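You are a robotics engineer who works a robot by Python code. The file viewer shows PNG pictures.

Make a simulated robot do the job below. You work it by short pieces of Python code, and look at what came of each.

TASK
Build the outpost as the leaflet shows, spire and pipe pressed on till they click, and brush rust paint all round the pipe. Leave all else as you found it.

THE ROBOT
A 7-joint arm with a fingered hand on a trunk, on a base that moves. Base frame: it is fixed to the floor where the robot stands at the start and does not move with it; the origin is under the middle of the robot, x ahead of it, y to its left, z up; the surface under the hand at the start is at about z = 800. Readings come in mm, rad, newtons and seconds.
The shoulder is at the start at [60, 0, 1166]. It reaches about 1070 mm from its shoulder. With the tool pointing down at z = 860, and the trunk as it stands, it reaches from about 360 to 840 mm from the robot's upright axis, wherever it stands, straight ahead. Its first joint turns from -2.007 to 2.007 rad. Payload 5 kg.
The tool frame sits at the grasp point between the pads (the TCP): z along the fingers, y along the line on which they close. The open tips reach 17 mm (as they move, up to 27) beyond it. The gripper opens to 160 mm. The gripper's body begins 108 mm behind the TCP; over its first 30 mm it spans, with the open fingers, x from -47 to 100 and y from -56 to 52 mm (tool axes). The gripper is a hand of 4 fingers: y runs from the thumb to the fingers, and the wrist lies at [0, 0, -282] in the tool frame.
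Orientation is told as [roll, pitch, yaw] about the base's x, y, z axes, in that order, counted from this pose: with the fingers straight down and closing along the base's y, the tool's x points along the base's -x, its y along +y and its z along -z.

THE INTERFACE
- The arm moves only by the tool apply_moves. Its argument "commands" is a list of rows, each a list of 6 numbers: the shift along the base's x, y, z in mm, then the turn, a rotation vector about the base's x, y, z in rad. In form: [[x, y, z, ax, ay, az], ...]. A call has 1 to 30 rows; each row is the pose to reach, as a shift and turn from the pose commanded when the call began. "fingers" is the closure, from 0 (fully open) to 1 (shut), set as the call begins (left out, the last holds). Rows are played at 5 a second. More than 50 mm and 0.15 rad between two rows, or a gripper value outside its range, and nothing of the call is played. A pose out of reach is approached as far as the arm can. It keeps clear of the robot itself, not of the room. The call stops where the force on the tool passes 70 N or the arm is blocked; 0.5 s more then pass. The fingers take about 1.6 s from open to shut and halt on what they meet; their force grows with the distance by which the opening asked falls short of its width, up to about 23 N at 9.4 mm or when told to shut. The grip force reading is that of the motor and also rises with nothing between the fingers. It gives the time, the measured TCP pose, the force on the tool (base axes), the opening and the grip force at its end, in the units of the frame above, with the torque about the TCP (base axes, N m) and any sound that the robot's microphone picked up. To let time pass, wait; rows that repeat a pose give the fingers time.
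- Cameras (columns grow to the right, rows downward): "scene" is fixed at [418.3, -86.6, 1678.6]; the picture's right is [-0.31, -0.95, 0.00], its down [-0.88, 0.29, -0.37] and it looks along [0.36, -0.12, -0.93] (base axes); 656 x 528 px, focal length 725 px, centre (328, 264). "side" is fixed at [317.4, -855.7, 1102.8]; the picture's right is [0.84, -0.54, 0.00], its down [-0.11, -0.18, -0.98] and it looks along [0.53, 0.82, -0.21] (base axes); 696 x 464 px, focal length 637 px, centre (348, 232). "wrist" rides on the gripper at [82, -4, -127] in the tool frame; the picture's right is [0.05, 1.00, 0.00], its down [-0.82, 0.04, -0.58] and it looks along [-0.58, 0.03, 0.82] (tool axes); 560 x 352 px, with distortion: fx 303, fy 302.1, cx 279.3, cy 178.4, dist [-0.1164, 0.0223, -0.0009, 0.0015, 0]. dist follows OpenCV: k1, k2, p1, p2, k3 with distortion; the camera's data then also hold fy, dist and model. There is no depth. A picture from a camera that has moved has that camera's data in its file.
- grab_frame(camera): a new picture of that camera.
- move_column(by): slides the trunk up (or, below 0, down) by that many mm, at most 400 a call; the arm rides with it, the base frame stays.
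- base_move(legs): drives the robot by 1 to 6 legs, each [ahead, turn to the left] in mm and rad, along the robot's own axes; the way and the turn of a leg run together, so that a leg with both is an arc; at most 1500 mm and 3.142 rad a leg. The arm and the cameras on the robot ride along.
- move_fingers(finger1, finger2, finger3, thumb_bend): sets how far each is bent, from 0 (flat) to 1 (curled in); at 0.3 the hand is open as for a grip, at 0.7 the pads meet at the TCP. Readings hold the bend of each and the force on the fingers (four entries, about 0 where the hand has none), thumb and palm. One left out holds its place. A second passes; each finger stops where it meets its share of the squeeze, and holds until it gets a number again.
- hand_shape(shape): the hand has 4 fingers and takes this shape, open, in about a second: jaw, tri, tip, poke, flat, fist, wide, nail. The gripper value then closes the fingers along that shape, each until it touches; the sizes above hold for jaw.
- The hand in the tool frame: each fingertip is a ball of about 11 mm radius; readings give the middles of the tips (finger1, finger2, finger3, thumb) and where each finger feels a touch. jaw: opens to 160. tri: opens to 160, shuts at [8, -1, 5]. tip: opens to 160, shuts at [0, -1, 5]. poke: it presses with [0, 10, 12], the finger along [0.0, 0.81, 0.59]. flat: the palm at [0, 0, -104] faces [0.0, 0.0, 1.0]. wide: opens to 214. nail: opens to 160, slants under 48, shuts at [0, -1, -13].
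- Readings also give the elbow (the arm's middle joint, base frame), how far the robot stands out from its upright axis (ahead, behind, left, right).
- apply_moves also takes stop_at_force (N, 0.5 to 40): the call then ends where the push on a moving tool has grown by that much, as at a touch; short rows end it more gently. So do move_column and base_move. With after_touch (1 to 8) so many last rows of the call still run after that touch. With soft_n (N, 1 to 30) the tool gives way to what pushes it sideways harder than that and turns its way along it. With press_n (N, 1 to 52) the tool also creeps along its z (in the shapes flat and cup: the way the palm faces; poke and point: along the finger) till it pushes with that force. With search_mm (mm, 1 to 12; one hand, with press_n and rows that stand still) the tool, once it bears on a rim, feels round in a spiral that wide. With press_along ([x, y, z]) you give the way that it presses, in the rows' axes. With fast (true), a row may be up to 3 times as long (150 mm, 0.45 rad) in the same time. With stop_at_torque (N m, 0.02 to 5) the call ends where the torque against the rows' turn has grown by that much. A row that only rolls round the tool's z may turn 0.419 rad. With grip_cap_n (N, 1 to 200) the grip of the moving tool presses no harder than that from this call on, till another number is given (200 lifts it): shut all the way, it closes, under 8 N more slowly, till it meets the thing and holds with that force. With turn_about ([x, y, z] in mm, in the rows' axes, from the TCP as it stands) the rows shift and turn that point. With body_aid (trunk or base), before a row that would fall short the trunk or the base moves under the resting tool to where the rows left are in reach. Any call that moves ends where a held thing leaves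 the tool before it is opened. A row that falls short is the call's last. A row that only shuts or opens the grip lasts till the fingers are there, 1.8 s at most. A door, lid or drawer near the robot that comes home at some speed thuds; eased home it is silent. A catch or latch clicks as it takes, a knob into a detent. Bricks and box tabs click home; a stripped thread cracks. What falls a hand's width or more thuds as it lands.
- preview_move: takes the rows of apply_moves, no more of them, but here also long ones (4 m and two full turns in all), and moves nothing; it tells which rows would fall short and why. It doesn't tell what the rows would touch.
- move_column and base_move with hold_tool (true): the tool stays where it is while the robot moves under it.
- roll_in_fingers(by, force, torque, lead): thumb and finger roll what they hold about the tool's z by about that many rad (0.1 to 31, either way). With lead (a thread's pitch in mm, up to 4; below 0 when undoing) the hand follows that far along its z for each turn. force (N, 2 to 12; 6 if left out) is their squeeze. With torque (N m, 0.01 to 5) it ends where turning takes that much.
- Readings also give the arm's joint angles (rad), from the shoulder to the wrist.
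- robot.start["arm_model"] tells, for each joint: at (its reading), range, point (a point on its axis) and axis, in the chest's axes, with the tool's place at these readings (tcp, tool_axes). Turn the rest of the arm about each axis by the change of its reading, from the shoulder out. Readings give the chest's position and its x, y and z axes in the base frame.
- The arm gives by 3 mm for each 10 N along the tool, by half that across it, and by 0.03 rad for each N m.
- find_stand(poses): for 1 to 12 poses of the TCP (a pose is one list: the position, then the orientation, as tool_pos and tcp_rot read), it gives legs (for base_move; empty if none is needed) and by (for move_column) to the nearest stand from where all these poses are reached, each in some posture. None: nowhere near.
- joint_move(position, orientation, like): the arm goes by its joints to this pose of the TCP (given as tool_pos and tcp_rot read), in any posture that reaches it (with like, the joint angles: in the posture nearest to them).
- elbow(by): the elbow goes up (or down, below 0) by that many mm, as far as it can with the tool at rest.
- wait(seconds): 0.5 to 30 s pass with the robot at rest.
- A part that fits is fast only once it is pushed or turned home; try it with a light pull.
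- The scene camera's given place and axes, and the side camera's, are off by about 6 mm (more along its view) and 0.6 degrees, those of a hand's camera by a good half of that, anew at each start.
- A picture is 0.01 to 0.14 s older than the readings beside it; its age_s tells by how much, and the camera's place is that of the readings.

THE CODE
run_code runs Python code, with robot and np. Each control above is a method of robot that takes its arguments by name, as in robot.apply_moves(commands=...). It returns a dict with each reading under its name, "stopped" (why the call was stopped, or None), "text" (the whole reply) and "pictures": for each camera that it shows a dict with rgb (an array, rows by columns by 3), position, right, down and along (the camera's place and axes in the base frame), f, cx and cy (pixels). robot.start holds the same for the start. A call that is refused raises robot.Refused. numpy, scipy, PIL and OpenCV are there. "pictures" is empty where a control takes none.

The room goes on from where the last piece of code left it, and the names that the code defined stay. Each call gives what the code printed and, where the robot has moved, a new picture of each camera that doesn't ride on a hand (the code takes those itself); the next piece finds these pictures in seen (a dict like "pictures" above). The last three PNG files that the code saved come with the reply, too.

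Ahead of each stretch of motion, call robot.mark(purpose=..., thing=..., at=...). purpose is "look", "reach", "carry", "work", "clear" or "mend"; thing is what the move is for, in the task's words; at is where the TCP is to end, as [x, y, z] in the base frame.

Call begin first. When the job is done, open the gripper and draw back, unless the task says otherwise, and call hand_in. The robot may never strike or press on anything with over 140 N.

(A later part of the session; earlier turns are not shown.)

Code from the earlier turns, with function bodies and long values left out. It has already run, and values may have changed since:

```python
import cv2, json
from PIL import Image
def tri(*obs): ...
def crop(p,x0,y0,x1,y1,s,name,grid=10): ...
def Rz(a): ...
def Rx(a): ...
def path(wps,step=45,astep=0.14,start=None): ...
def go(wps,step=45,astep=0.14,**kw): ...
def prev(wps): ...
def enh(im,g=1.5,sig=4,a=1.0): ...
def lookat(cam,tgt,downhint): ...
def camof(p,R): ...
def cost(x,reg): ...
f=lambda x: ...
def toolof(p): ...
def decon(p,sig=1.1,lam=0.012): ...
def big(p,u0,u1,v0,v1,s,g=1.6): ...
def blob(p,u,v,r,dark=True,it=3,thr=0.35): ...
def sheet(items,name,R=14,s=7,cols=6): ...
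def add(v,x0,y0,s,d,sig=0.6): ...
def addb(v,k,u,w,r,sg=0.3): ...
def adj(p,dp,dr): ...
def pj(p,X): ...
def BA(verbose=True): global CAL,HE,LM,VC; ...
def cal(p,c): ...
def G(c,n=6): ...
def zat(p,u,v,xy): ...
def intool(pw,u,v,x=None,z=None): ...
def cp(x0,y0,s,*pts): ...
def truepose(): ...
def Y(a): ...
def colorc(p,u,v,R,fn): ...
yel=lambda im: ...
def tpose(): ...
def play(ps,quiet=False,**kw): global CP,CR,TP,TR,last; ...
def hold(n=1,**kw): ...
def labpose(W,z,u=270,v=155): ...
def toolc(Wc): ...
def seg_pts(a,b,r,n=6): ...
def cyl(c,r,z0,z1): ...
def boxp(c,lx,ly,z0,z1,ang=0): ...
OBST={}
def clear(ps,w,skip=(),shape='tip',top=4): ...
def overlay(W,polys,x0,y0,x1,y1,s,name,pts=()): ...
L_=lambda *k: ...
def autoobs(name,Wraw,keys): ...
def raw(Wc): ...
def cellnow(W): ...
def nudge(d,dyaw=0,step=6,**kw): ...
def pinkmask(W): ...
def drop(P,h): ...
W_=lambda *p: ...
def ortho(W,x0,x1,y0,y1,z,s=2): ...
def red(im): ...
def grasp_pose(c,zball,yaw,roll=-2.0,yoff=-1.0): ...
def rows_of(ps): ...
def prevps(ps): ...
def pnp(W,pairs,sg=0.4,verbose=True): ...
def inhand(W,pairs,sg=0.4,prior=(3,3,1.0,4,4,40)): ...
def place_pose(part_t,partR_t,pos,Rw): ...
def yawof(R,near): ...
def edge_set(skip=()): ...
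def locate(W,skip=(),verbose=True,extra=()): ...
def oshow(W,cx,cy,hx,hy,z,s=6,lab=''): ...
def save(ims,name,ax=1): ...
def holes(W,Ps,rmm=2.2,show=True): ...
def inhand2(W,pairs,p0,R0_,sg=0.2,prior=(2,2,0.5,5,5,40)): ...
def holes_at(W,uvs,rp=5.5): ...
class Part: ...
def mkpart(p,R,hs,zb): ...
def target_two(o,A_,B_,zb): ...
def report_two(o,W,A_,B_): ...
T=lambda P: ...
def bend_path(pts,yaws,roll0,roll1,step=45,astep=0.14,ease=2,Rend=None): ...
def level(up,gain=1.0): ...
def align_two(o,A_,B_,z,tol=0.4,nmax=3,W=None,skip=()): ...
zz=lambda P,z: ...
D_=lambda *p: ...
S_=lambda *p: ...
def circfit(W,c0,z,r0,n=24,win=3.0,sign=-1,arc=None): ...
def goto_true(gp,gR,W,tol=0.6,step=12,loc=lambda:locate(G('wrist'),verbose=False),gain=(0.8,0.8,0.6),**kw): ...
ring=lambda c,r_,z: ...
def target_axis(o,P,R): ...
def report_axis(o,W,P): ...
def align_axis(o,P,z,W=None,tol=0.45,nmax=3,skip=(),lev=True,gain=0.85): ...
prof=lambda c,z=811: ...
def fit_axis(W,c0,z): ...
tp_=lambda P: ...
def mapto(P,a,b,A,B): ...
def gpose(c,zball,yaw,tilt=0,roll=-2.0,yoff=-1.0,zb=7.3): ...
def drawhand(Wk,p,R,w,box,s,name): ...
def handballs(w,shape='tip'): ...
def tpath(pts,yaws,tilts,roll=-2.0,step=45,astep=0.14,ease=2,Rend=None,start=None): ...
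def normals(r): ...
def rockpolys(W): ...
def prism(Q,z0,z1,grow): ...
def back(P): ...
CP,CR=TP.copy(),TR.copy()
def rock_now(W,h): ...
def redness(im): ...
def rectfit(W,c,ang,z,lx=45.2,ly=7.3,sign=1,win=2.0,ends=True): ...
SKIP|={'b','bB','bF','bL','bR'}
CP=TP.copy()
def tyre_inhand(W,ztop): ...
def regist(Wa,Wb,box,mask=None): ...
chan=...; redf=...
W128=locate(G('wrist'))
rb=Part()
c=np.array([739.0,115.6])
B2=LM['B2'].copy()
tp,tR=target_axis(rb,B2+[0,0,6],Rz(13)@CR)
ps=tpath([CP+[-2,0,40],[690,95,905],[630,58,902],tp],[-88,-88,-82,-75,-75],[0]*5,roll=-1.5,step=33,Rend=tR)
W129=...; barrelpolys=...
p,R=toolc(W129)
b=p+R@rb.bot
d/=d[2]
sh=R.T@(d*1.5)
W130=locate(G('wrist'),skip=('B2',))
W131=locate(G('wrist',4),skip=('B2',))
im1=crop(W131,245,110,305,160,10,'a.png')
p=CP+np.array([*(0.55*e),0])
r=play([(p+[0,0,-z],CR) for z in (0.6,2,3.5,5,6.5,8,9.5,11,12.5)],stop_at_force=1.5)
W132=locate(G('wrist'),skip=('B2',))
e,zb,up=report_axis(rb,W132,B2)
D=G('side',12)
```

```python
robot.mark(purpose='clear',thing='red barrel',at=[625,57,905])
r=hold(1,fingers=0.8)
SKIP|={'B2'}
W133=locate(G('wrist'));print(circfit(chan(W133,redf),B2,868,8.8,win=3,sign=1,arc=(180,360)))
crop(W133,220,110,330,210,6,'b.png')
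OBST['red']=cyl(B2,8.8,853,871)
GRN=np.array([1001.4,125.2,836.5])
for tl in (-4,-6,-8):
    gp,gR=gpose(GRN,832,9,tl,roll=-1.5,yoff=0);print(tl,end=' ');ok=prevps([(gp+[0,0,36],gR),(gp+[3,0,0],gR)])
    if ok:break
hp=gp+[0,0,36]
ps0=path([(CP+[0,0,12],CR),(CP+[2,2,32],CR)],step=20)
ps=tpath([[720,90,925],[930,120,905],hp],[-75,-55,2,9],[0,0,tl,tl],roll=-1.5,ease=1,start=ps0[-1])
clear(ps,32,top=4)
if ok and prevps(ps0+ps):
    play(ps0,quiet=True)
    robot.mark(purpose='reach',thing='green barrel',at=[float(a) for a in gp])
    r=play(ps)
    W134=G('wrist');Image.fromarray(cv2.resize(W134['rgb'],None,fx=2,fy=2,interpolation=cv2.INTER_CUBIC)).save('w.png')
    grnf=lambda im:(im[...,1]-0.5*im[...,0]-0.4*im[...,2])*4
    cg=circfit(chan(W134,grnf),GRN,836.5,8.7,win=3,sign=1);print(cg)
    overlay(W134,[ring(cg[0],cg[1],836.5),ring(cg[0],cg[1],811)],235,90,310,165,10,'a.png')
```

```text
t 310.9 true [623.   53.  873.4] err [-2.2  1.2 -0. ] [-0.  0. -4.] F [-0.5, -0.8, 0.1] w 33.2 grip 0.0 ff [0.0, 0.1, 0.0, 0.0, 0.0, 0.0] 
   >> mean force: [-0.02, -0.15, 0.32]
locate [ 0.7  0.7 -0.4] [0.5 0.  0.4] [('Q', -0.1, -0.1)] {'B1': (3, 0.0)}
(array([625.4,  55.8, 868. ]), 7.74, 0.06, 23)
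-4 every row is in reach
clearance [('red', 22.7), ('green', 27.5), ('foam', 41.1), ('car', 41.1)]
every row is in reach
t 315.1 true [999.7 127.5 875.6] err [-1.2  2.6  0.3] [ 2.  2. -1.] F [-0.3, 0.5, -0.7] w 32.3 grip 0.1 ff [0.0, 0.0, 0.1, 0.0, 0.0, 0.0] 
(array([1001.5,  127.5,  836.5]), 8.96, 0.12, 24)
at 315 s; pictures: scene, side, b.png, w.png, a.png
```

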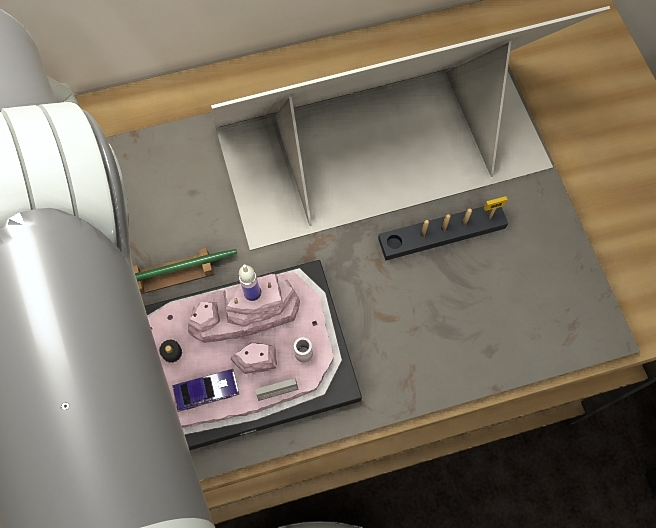

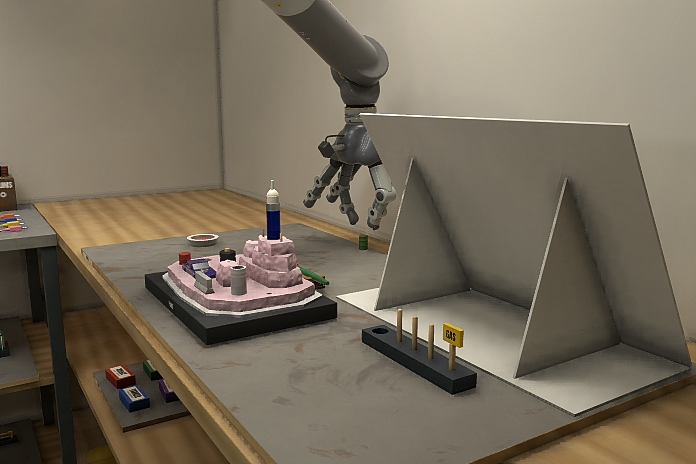

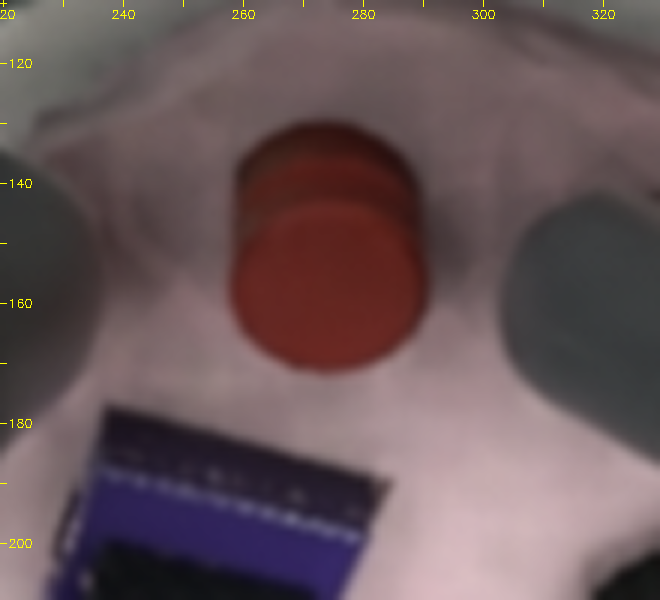

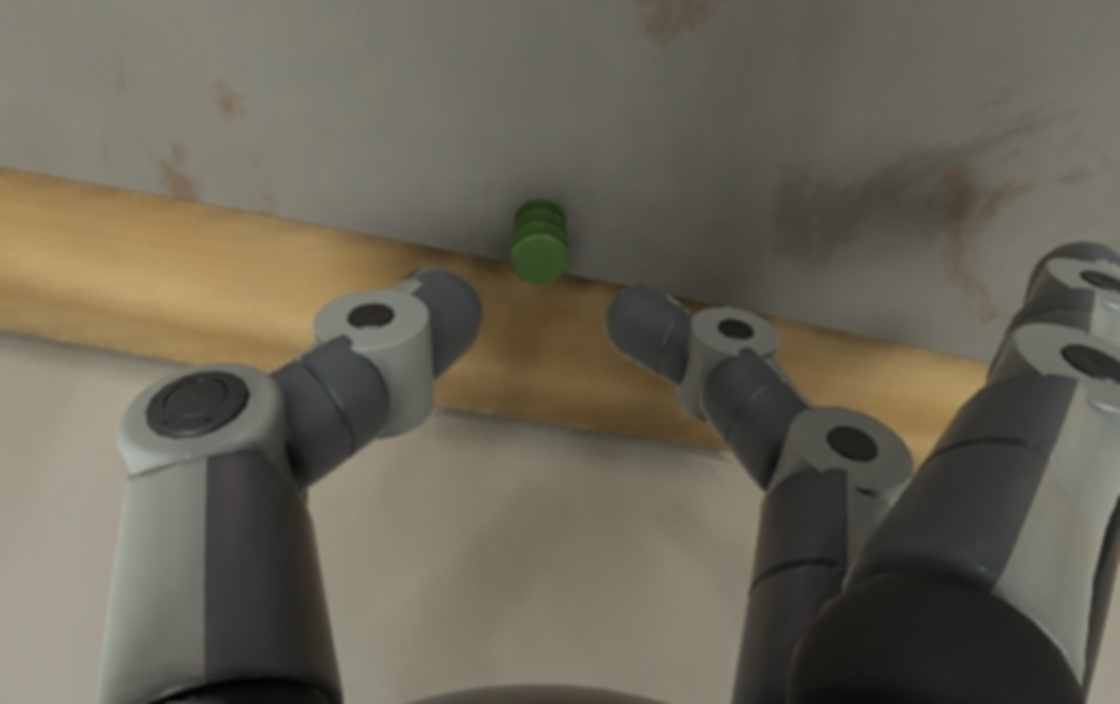

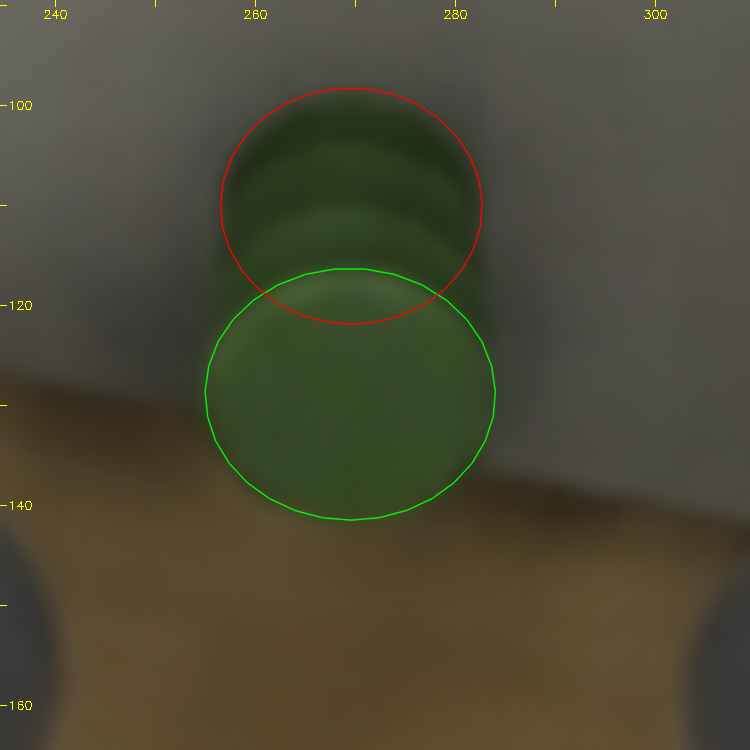

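```python
GRN=cg[0].copy()
gp,gR=gpose(GRN,832,9,-4,roll=-1.5,yoff=0.5)
err=toolc(W134)[0]-CP
r=go([(gp-err*[0.8,0.7,0.6],gR)],step=12)
def gmeas(W):
    c=circfit(chan(W,grnf),GRN,836.5,8.8,win=2.5,sign=1);p,R=toolc(W);off=R.T@(np.r_[c[0][:2],831]-p);print(c,off);return c,off,R
W135=G('wrist');cg,off,R=gmeas(W135)
if abs(off[0])>1.2 or abs(off[1]-0.5)>2:
    nudge(R@np.array([off[0],off[1]-0.5,0])*0.65,quiet=True);W135=G('wrist');cg,off,R=gmeas(W135)
r=hold(1,fingers=1.0,grip_cap_n=7);normals(r)
W136=G('wrist');c136,off,R=gmeas(W136)
overlay(W136,[ring(c136[0],8.7,836.5),ring(c136[0],8.7,811)],235,110,315,190,8,'b.png')
save([crop(W135,235,110,315,190,8,'a.png'),np.array(Image.open('b.png'))],'a.png')
```

```text
t 316.3 true [1003.2  126.3  837.9] err [ 1.1  1.4 -1.2] [ 3.  0. -2.] F [0.6, -1.1, -0.1] w 32.3 grip 0.1 ff [0.0, 0.1, 0.1, 0.0, 0.0, 0.0] 
(array([1002.3,  126.5,  836.5]), 8.82, 0.14, 24) [1.3 0.1 6.8]
(array([1003.7,  125.5,  836.5]), 8.84, 0.11, 23) [0.2 0.7 7.7]
t 318.5 true [1003.6  124.4  838.6] err [ 2.3 -0.1 -0.4] [ 3. -1. -4.] F [0.0, 0.0, 1.0] w 14.7 grip 7.3 ff [0.0, 6.7, 0.0, 0.0, 6.6, 0.0] 
   >> mean force: [-0.16, -0.05, 0.11]
   >> touch: [-, [-0.8, 7.8, 6.3], -, [1.9, -10.1, 4.4]]
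n [ 0.2 -1.  -0.1] len 8.3 az -77 el -6
n [-0.3  0.9  0. ] len 9.8 az 110 el 1
(array([1001.5,  127.7,  836.5]), 8.59, 0.85, 18) [2.1 3.4 7.6]
at 319 s; pictures: scene, side, b.png, a.png
```

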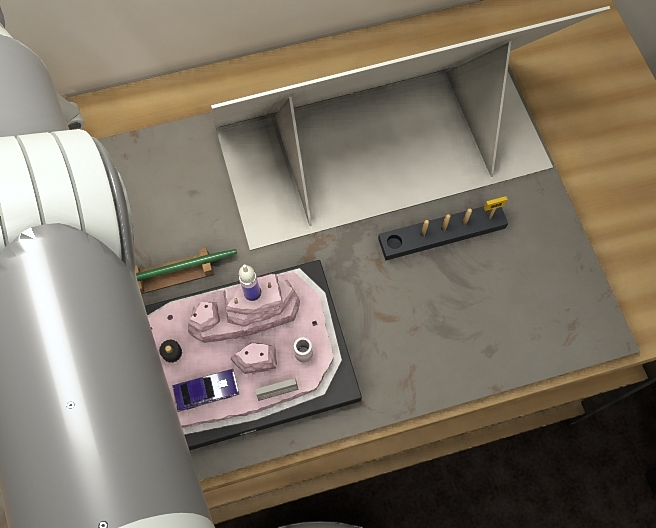

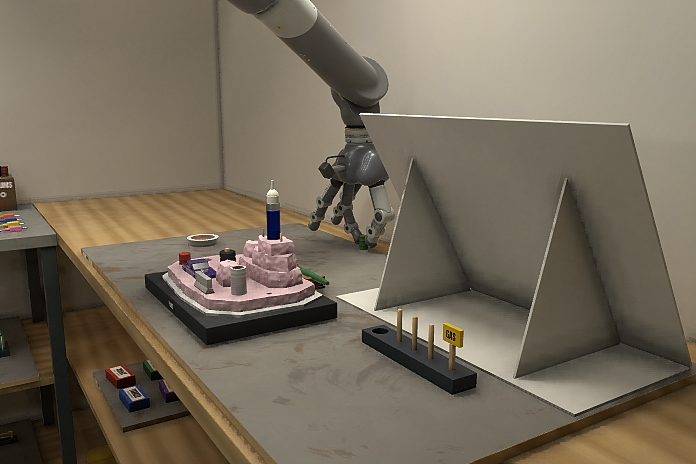

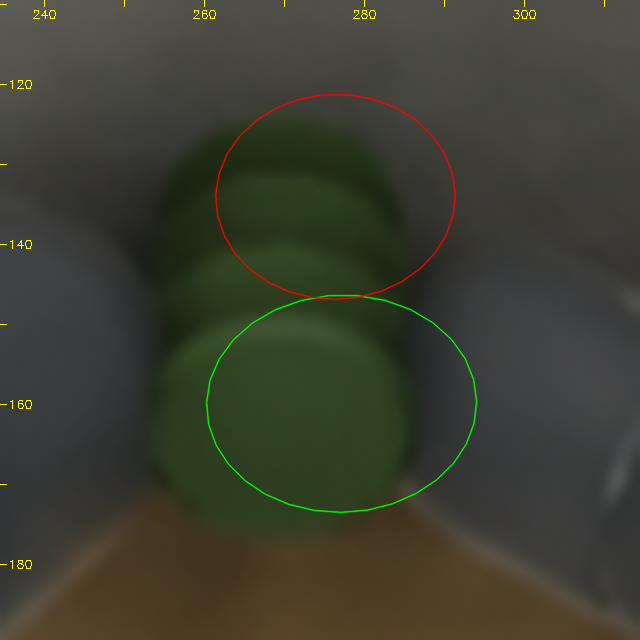

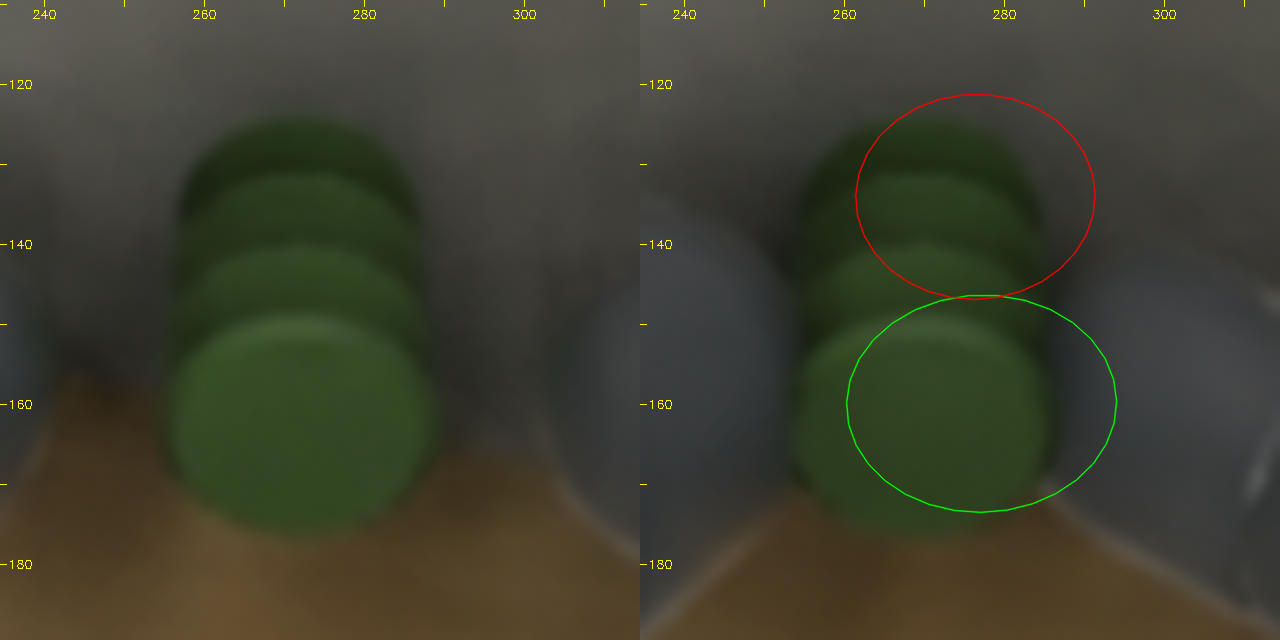

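```python
GRN=np.array([1003.9,124.1,836.5]);c136,off,R=gmeas(W136)
p,R=toolc(W136);gb=Part();c=c136[0][:2];gb.top=R.T@(np.r_[c,836.5]-p);gb.bot=R.T@(np.r_[c,811]-p);print(gb.top,gb.bot)
B1=LM['B1'].copy()
tp,tR=target_axis(gb,B1+[0,0,7],Rz(-24)@CR)
robot.mark(purpose='carry',thing='green barrel',at=[float(a) for a in tp-[0,0,14]])
ps=tpath([CP+[-8,0,40],[830,105,912],[680,66,912],[tp[0]+2,tp[1],903],tp],[9,9,-3,-14,-15,-15],[-4]*6,roll=-1.5,step=36,Rend=tR)
OBST.pop('green');clear(ps,16,top=4);clear([(tp-[0,0,14],tR)],28,top=5)
if prevps(ps):
    r=play(ps);normals(r)
    W137=locate(G('wrist'),skip=('B1',));report_axis(gb,W137,B1)
    overlay(W137,barrelpolys(W137,gb,B1),235,105,315,190,10,'a.png')
    D=G('side',12);overlay(D,barrelpolys(W137,gb,B1),185,228,225,270,18,'d.png')
    Image.fromarray(cv2.resize(W137['rgb'],None,fx=2,fy=2,interpolation=cv2.INTER_CUBIC)).save('w.png')
```

```text
(array([1004. ,  124.2,  836.5]), 8.85, 0.14, 24) [ 0.1 -0.5  7.6]
[-0.2 -0.3  2.1] [ 1.6 -1.1 27.6]
clearance [('peg', 10.4), ('red', 14.5), ('car', 16.6), ('foam', 17.3)]
clearance [('foam', 3.4), ('car', 3.4), ('peg', 5.9), ('red', 13.8), ('cell', 19.7)]
every row is in reach
t 321.7 true [658.2  58.  885.7] err [-0.7 -0.7 -1.7] [-1.  3.  0.] F [0.5, 0.0, -0.3] w 14.8 grip 6.7 ff [0.0, 6.6, 0.0, 0.0, 6.6, 0.0] 
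   >> touch: [-, [0.0, 8.1, 5.5], -, [1.3, -10.2, 3.4]]
n [-0.3 -1.  -0. ] len 8.0 az -107 el -1
n [0.1 1.  0.1] len 9.7 az 83 el 8
locate [0.1 0.6 0.4] [-0.1  0.1 -0. ] [('H1', 0.1, -0.1), ('H2', -0.1, 0.1)] {}
bottom [658.6  58.2 858.5] off [0.7 0.1] tilt [3. 1.]
at 322 s; pictures: scene, side, a.png, d.png, w.png
```

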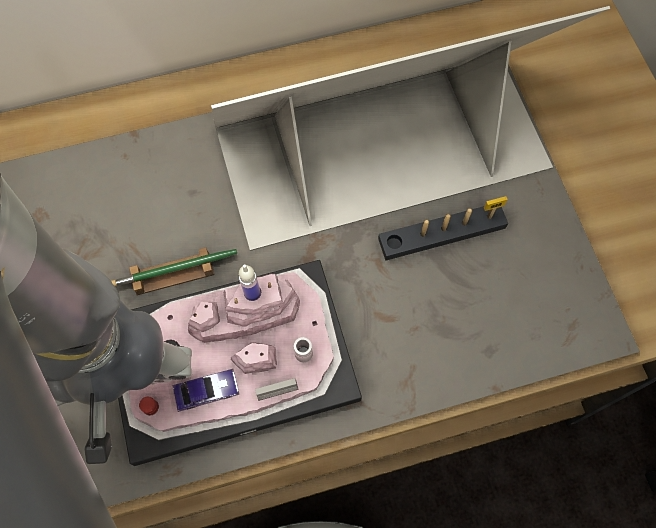

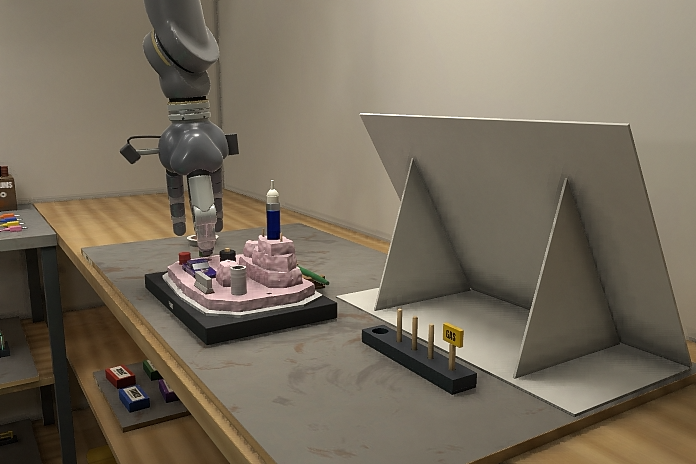

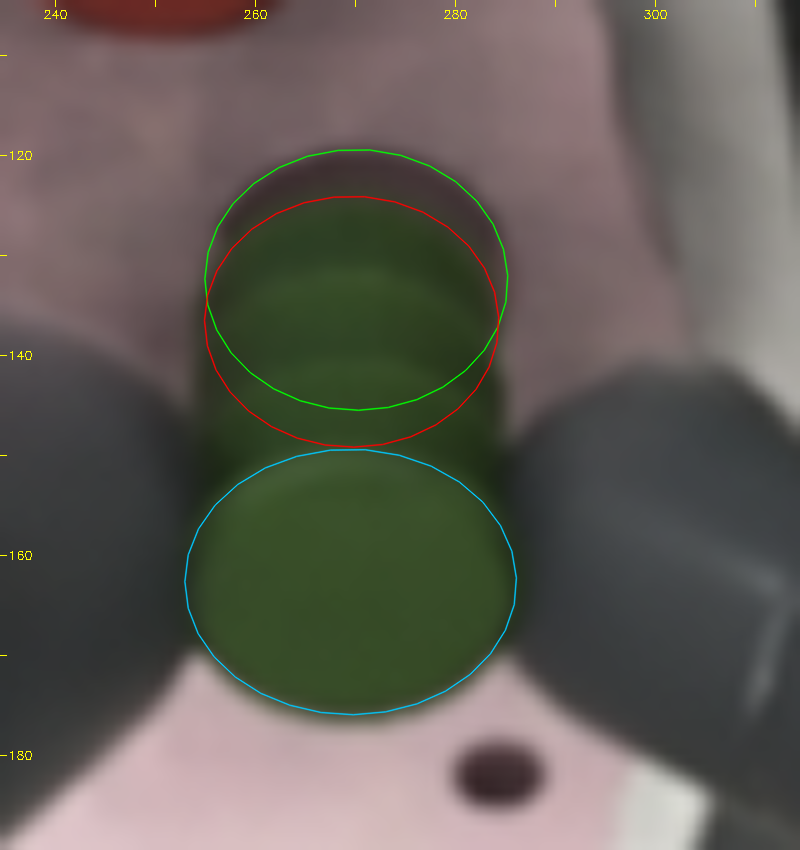

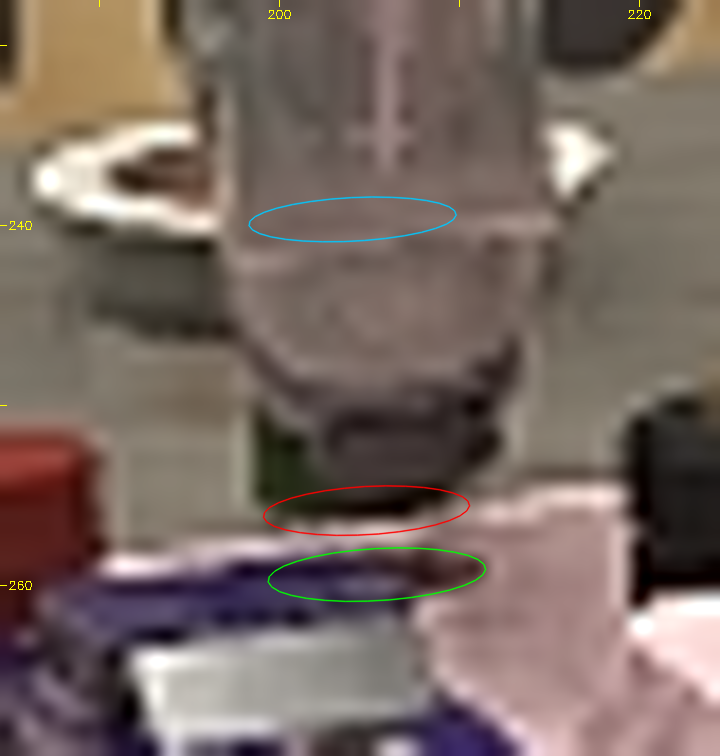

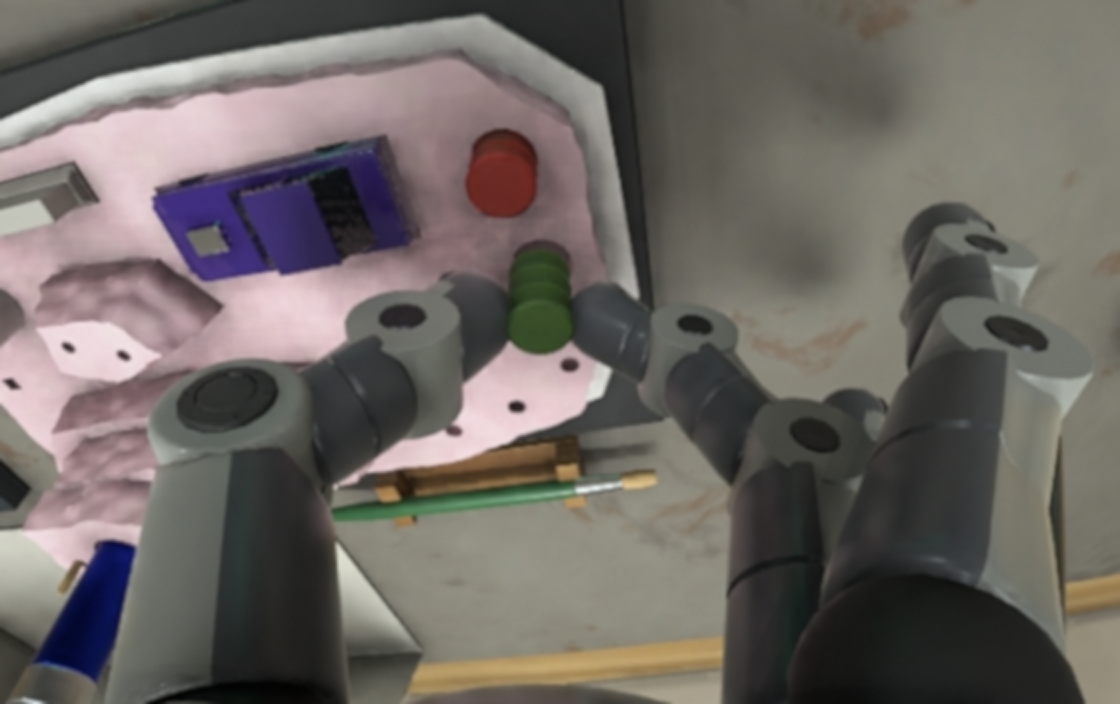

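```python
p,R=toolc(W137);b=p+R@gb.bot;d=W137['position']-b;d/=d[2];sh=R.T@(d*1.1);gb.bot=gb.bot+sh;gb.top=gb.top+sh
e,zb,up=report_axis(gb,W137,B1)
r=go([(CP+np.array([*(0.8*e),854.6-zb]),CR)],step=6,quiet=True)
W138=locate(G('wrist',4),skip=('B1',));e,zb,up=report_axis(gb,W138,B1)
if np.linalg.norm(e)>=0.9:
    r=go([(CP+np.array([*(0.65*e),0]),CR)],step=6,quiet=True);W138=locate(G('wrist',4),skip=('B1',));e,zb,up=report_axis(gb,W138,B1)
im1=crop(W138,240,110,300,160,10,'a.png')
if np.linalg.norm(e)<0.9:
    p=CP+np.array([*(0.55*e),0])
    r=play([(p+[0,0,-z],CR) for z in (0.6,2,3.5,5,6.5,8,9.5,11,12.5)],stop_at_force=1.5);normals(r)
    W139=locate(G('wrist'),skip=('B1',));e,zb,up=report_axis(gb,W139,B1)
    save([im1,crop(W139,240,110,300,160,10,'b.png')],'a.png')
```

```text
bottom [657.9  58.4 859.6] off [ 1.3 -0. ] tilt [3. 1.]
locate [-0.3 -0.9  0.4] [-0.1 -0.3 -0. ] [('H1', 0.1, -0.1), ('H2', -0.1, 0.2)] {}
bottom [660.1  58.4 855.5] off [-0.8 -0.1] tilt [5. 2.]
t 324.5 true [659.2  60.3 874.5] err [-0.4  1.7  0. ] [-3.  3.  1.] F [0.1, -1.6, 0.9] w 14.8 grip 7.1 ff [0.1, 6.8, 0.0, 0.0, 7.0, 0.0] STOP stopped in row 8: the force on the tool changed by as much as was aske
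   >> touch: [-, [0.2, 7.1, 5.6], -, [0.9, -10.1, 4.0]]
n [-0.3 -0.9 -0. ] len 9.0 az -108 el -2
n [ 0.2  1.  -0.1] len 10.3 az 80 el -3
locate [-0.3 -0.4 -0.5] [ 0.2 -0.1 -0. ] [('H1', -0.0, -0.0), ('H2', -0.1, 0.0), ('H3', 0.1, -0.0)] {}
bottom [658.4  59.6 847.5] off [ 0.9 -1.2] tilt [3. 3.]
at 325 s; pictures: scene, side, b.png, a.png
```

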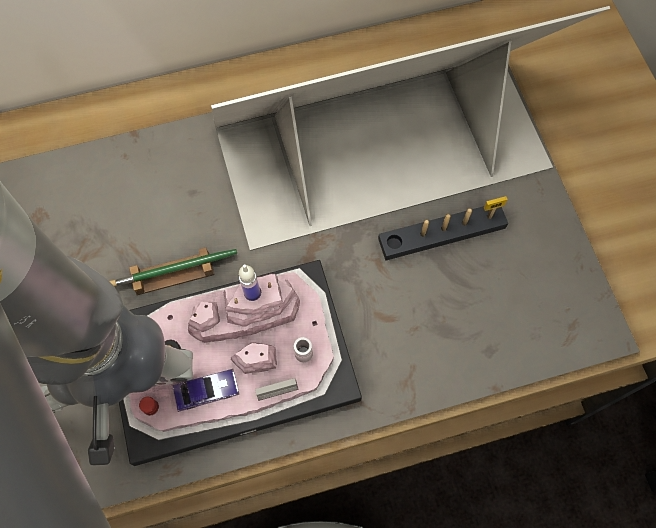

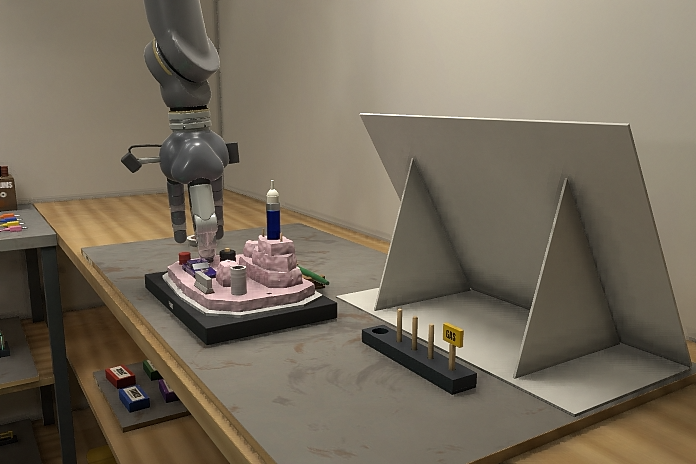

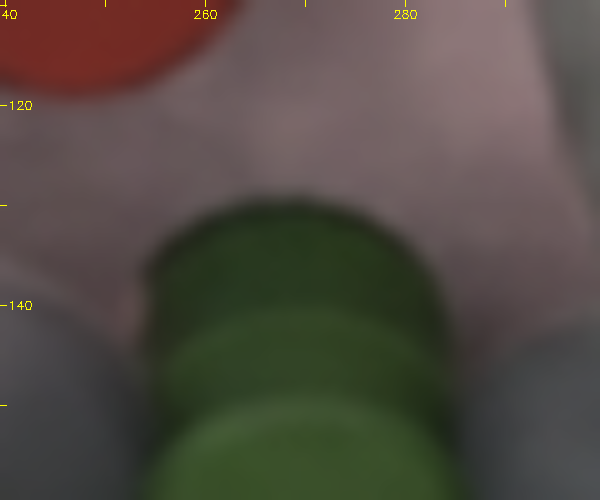

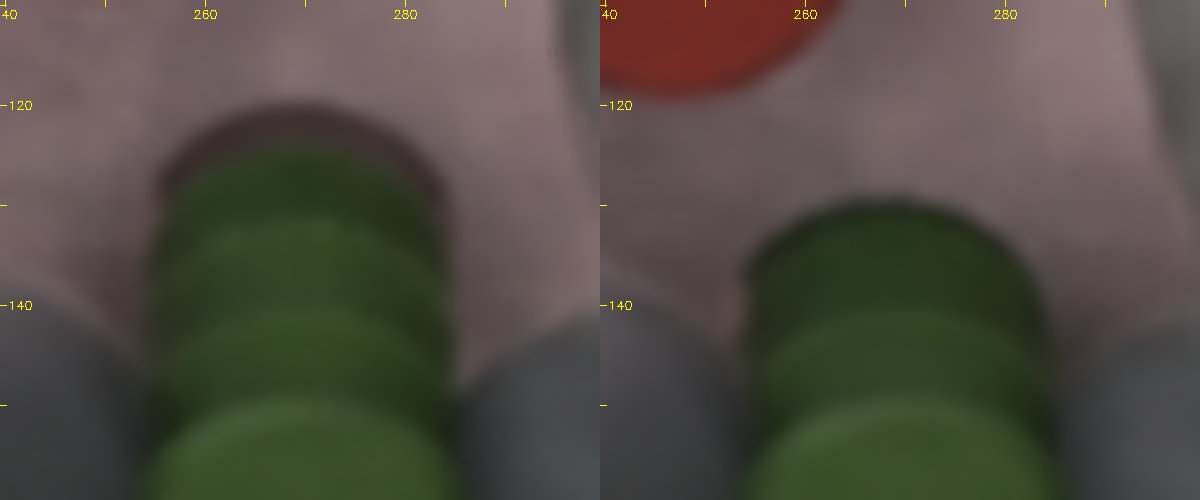

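```python
robot.mark(purpose='clear',thing='green barrel',at=[662,58,915])
r=hold(1,fingers=0.82)
SKIP|={'B1'}
W140=locate(G('wrist'));save([crop(W139,230,110,315,195,7,'a.png'),crop(W140,230,110,315,195,7,'a.png')],'a.png')
OBST['green']=cyl(B1,8.8,853,868)
S=G('scene',8);D=G('side',12)
for nm,s_,d_ in (('foot1',(310.5,225.5),(375.5,309)),('top1',(291,97),(412.5,157.5)),('foot2',(492,176.5),(515.5,377)),('top2',(509.5,43),(566.5,177))):
    print(nm,tri((S,*s_),(D,*d_)))
st=OBST['stand'];print(st[st[:,0]<815].round())
overlay(D,[],385,300,490,400,9,'d.png',pts=[[742.5,-317.8,863.5],[742,-345.8,863.5],[741.1,-373.9,863.5],[739.9,-408.7,872],[739.9,-408.7,825.3]])
```

```text
t 326.0 true [659.4  60.8 874.5] err [-0.1  2.3  0. ] [-2.  3.  1.] F [0.8, 0.0, 2.2] w 32.8 grip 0.0 ff [0.0, 0.0, 0.1, 0.0, 2.1, 0.0] 
   >> mean force: [0.09, 0.26, 0.92]
   >> touch: [-, -, -, [8.5, -35.0, 19.0]]
locate [-0.3 -0.8 -0.1] [ 0.  -0.2 -0.1] [('H1', -0.0, -0.1), ('H2', -0.0, 0.0), ('H3', 0.0, 0.1)] {}
foot1 (array([ 803.4, -187.2,  814.3]), array([1.3, 1.3]))
top1 (array([ 862.2, -188.9, 1017.1]), array([0.9, 0.9]))
foot2 (array([ 799.2, -439.5,  813.1]), array([1.4, 1.4]))
top2 (array([ 858. , -439.7, 1016.4]), array([1.9, 1.9]))
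[[ 806. -183.  816.]
 [ 806. -183.  816.]
 [ 806. -183.  816.]
 [ 808. -183.  824.]
 [ 811. -183.  820.]
 [ 813. -183.  816.]
 [ 811. -183.  833.]
 [ 813. -183.  841.]
 [ 801. -440.  816.]
 [ 801. -440.  816.]
 [ 801. -440.  816.]
 [ 803. -440.  824.]
 [ 806. -440.  820.]
 [ 808. -440.  816.]
 [ 805. -440.  833.]
 [ 810. -440.  824.]
 [ 808. -440.  841.]
 [ 810. -440.  849.]
 [ 812. -440.  858.]
 [ 815. -440.  866.]]
at 326 s; pictures: scene, side, a.png, d.png
```

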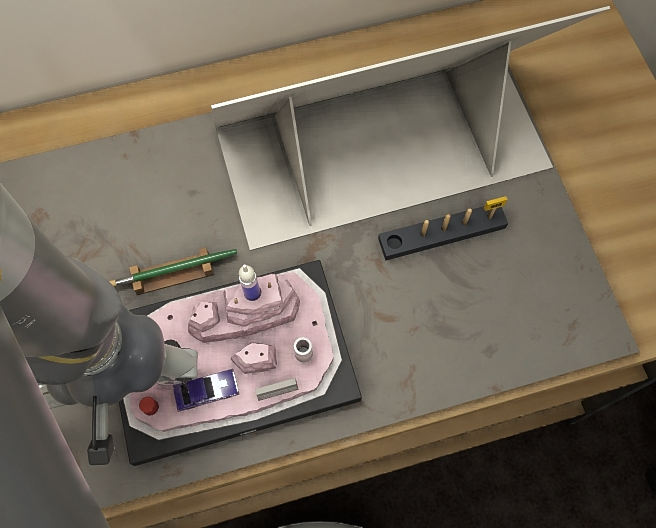

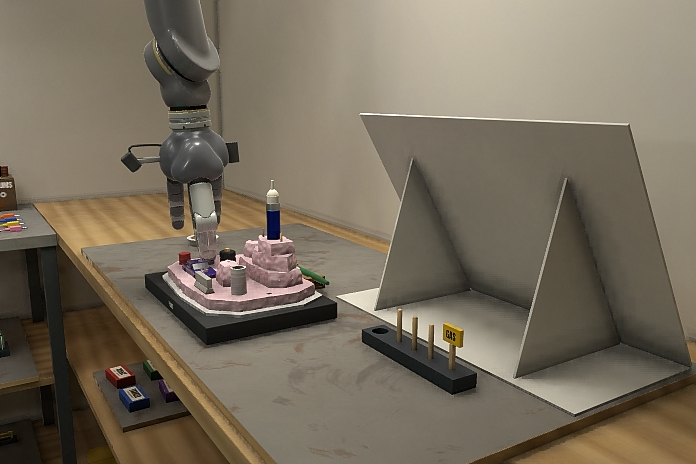

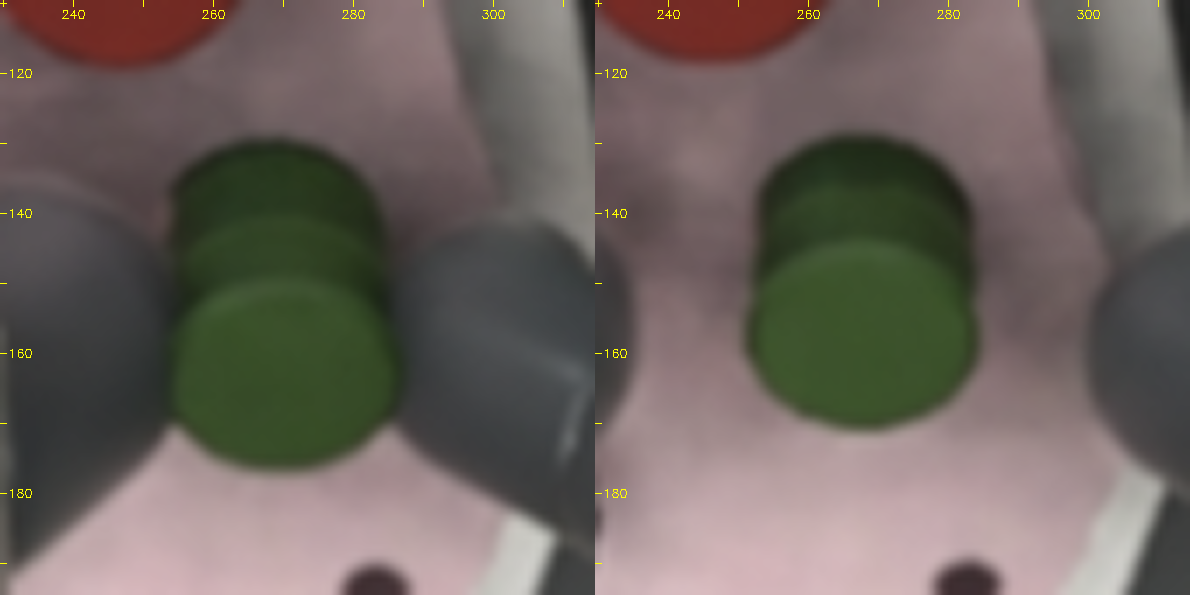

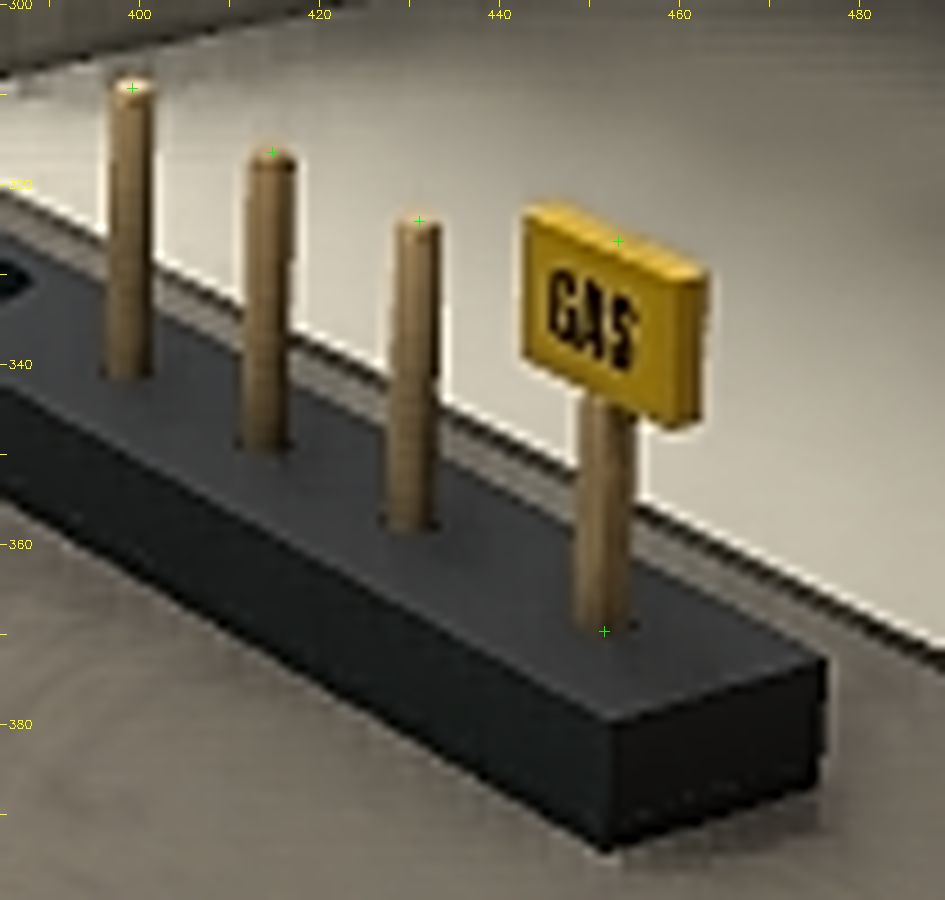

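```python
POSTS=[np.array([742.5,-317.8,863.5]),np.array([742.0,-345.8,863.5]),np.array([741.1,-373.9,863.5])]
HS=[LM['H1'].copy(),LM['H2'].copy(),LM['H3'].copy()]
for i,H in enumerate(HS):
    for j in range(i):OBST['hp%d'%j]=cyl(HS[j],2.8,853,891)
    for yw in (-240,-255,-270):
        gp,gR=gpose(H,883,yw,0,roll=-2.5);print(i,yw,end=' ');clear([(gp,gR)],18,top=5)
for j in range(3):OBST.pop('hp%d'%j,None)
gp,gR=gpose(POSTS[0],856,-270,0,roll=-2.5);hp=gp+[0,0,32]
ps0=path([(CP+[0,0,12],CR),(CP+[0,0,36],CR)],step=25)
ps=tpath([[650,50,990],[650,-40,1030],[675,-200,1020],[730,-305,935],hp],[-15,-60,-135,-235,-270,-270],[-4,0,0,0,0,0],roll=-2.5,ease=1,astep=0.147,start=ps0[-1])
print(len(ps));clear(ps,32,top=5);prevps(ps0+ps)
```

```text
0 -240 clearance [('car', 8.4), ('red', 12.4), ('green', 12.5), ('peg', 13.2), ('foam', 19.9)]
0 -255 clearance [('car', 8.4), ('green', 9.9), ('red', 11.9), ('peg', 17.3), ('foam', 20.0)]
0 -270 clearance [('green', 9.1), ('car', 15.3), ('red', 16.7), ('foam', 20.1), ('peg', 22.1)]
1 -240 clearance [('peg', 6.5), ('rockL', 8.0), ('car', 8.9), ('slab1', 15.8), ('hp0', 19.4)]
1 -255 clearance [('peg', 6.2), ('red', 6.7), ('car', 8.6), ('hp0', 14.7), ('foam', 19.9)]
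1 -270 clearance [('red', 5.7), ('peg', 8.3), ('car', 8.5), ('hp0', 9.5), ('foam', 19.9)]
2 -240 clearance [('rockL', -0.9), ('rockS', 1.0), ('slab2', 1.1), ('slab3', 2.2), ('slab1', 6.0)]
2 -255 clearance [('rockL', 3.7), ('rockS', 6.7), ('car', 8.7), ('slab1', 9.8), ('peg', 10.3)]
2 -270 clearance [('red', 7.0), ('car', 8.4), ('peg', 8.5), ('rockS', 12.2), ('tower', 12.5)]
33
clearance [('post1', 23.6), ('tower', 24.9), ('stand', 26.6), ('post2', 32.6), ('peg', 36.1)]
every row is in reach
at 326 s; pictures: scene, side
```

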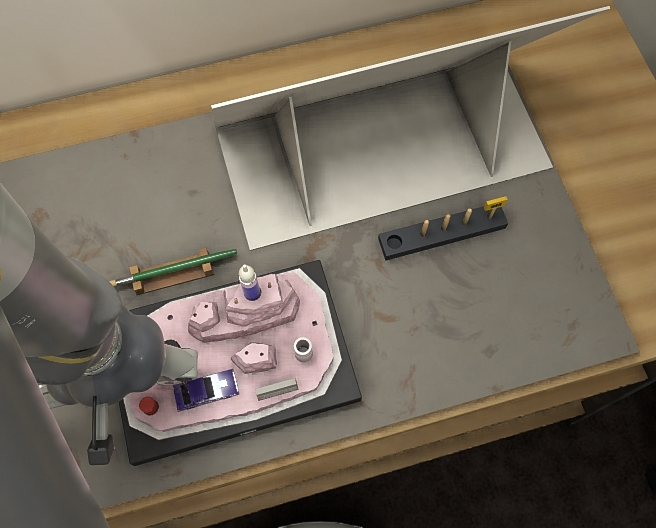

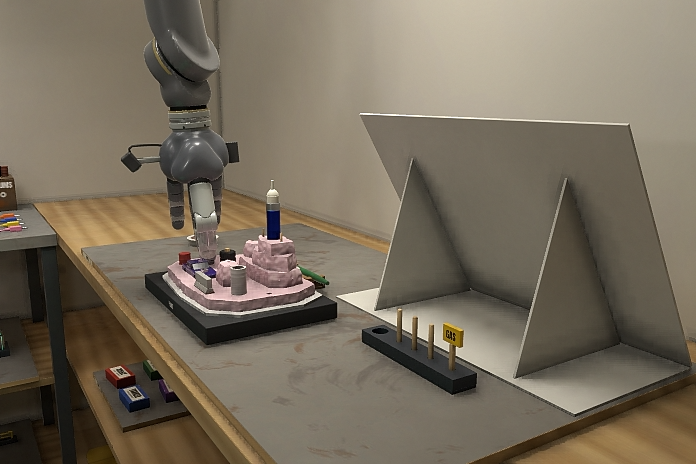

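```python
import inspect
r=play(ps0)
robot.mark(purpose='reach',thing='post',at=[float(v) for v in gp])
r=play(ps,fingers=0.87)
W=G('wrist');S=G('side')
print(gp,hp,toolc(W)[0])
overlay(W,[ring(p,2.8,p[2]) for p in POSTS]+[ring(p,2.8,825.3) for p in POSTS],140,60,420,352,3,'w.png')
uv=pj(S,POSTS[0])[0].astype(int);print(uv)
overlay(S,[ring(p,2.8,p[2]) for p in POSTS]+[ring(p,2.8,825.3) for p in POSTS],uv[0]-60,uv[1]-80,uv[0]+120,uv[1]+90,5,'s.png')
```

```text
t 326.9 true [658.   60.  909.8] err [-1.5  1.4 -0.7] [-3.  1.  2.] F [-0.1, 0.2, -0.2] w 29.0 grip 0.0 ff [0.0, 0.0, 0.1, 0.0, 0.1, 0.0] 
t 333.4 true [ 702.5 -265.   980.5] err [-2.3  2.3 -2.4] [ 1. -0. -1.] F [0.1, -0.2, 0.7] w 20.3 grip 0.0 ff [0.1, 0.1, 0.0, 0.0, 0.1, 0.0] 
t 334.5 true [ 743.7 -317.5  892.5] err [ 1.9  0.3 -2.8] [5. 3. 5.] F [-1.5, 0.0, 0.3] w 20.3 grip 0.1 ff [0.1, 0.0, 0.1, 0.0, 0.0, 0.0] 
[ 741.8 -317.8  863.3] [ 741.8 -317.8  895.3] [ 743.7 -317.5  892.5]
[399 309]
at 334 s; pictures: scene, side, w.png, s.png
```

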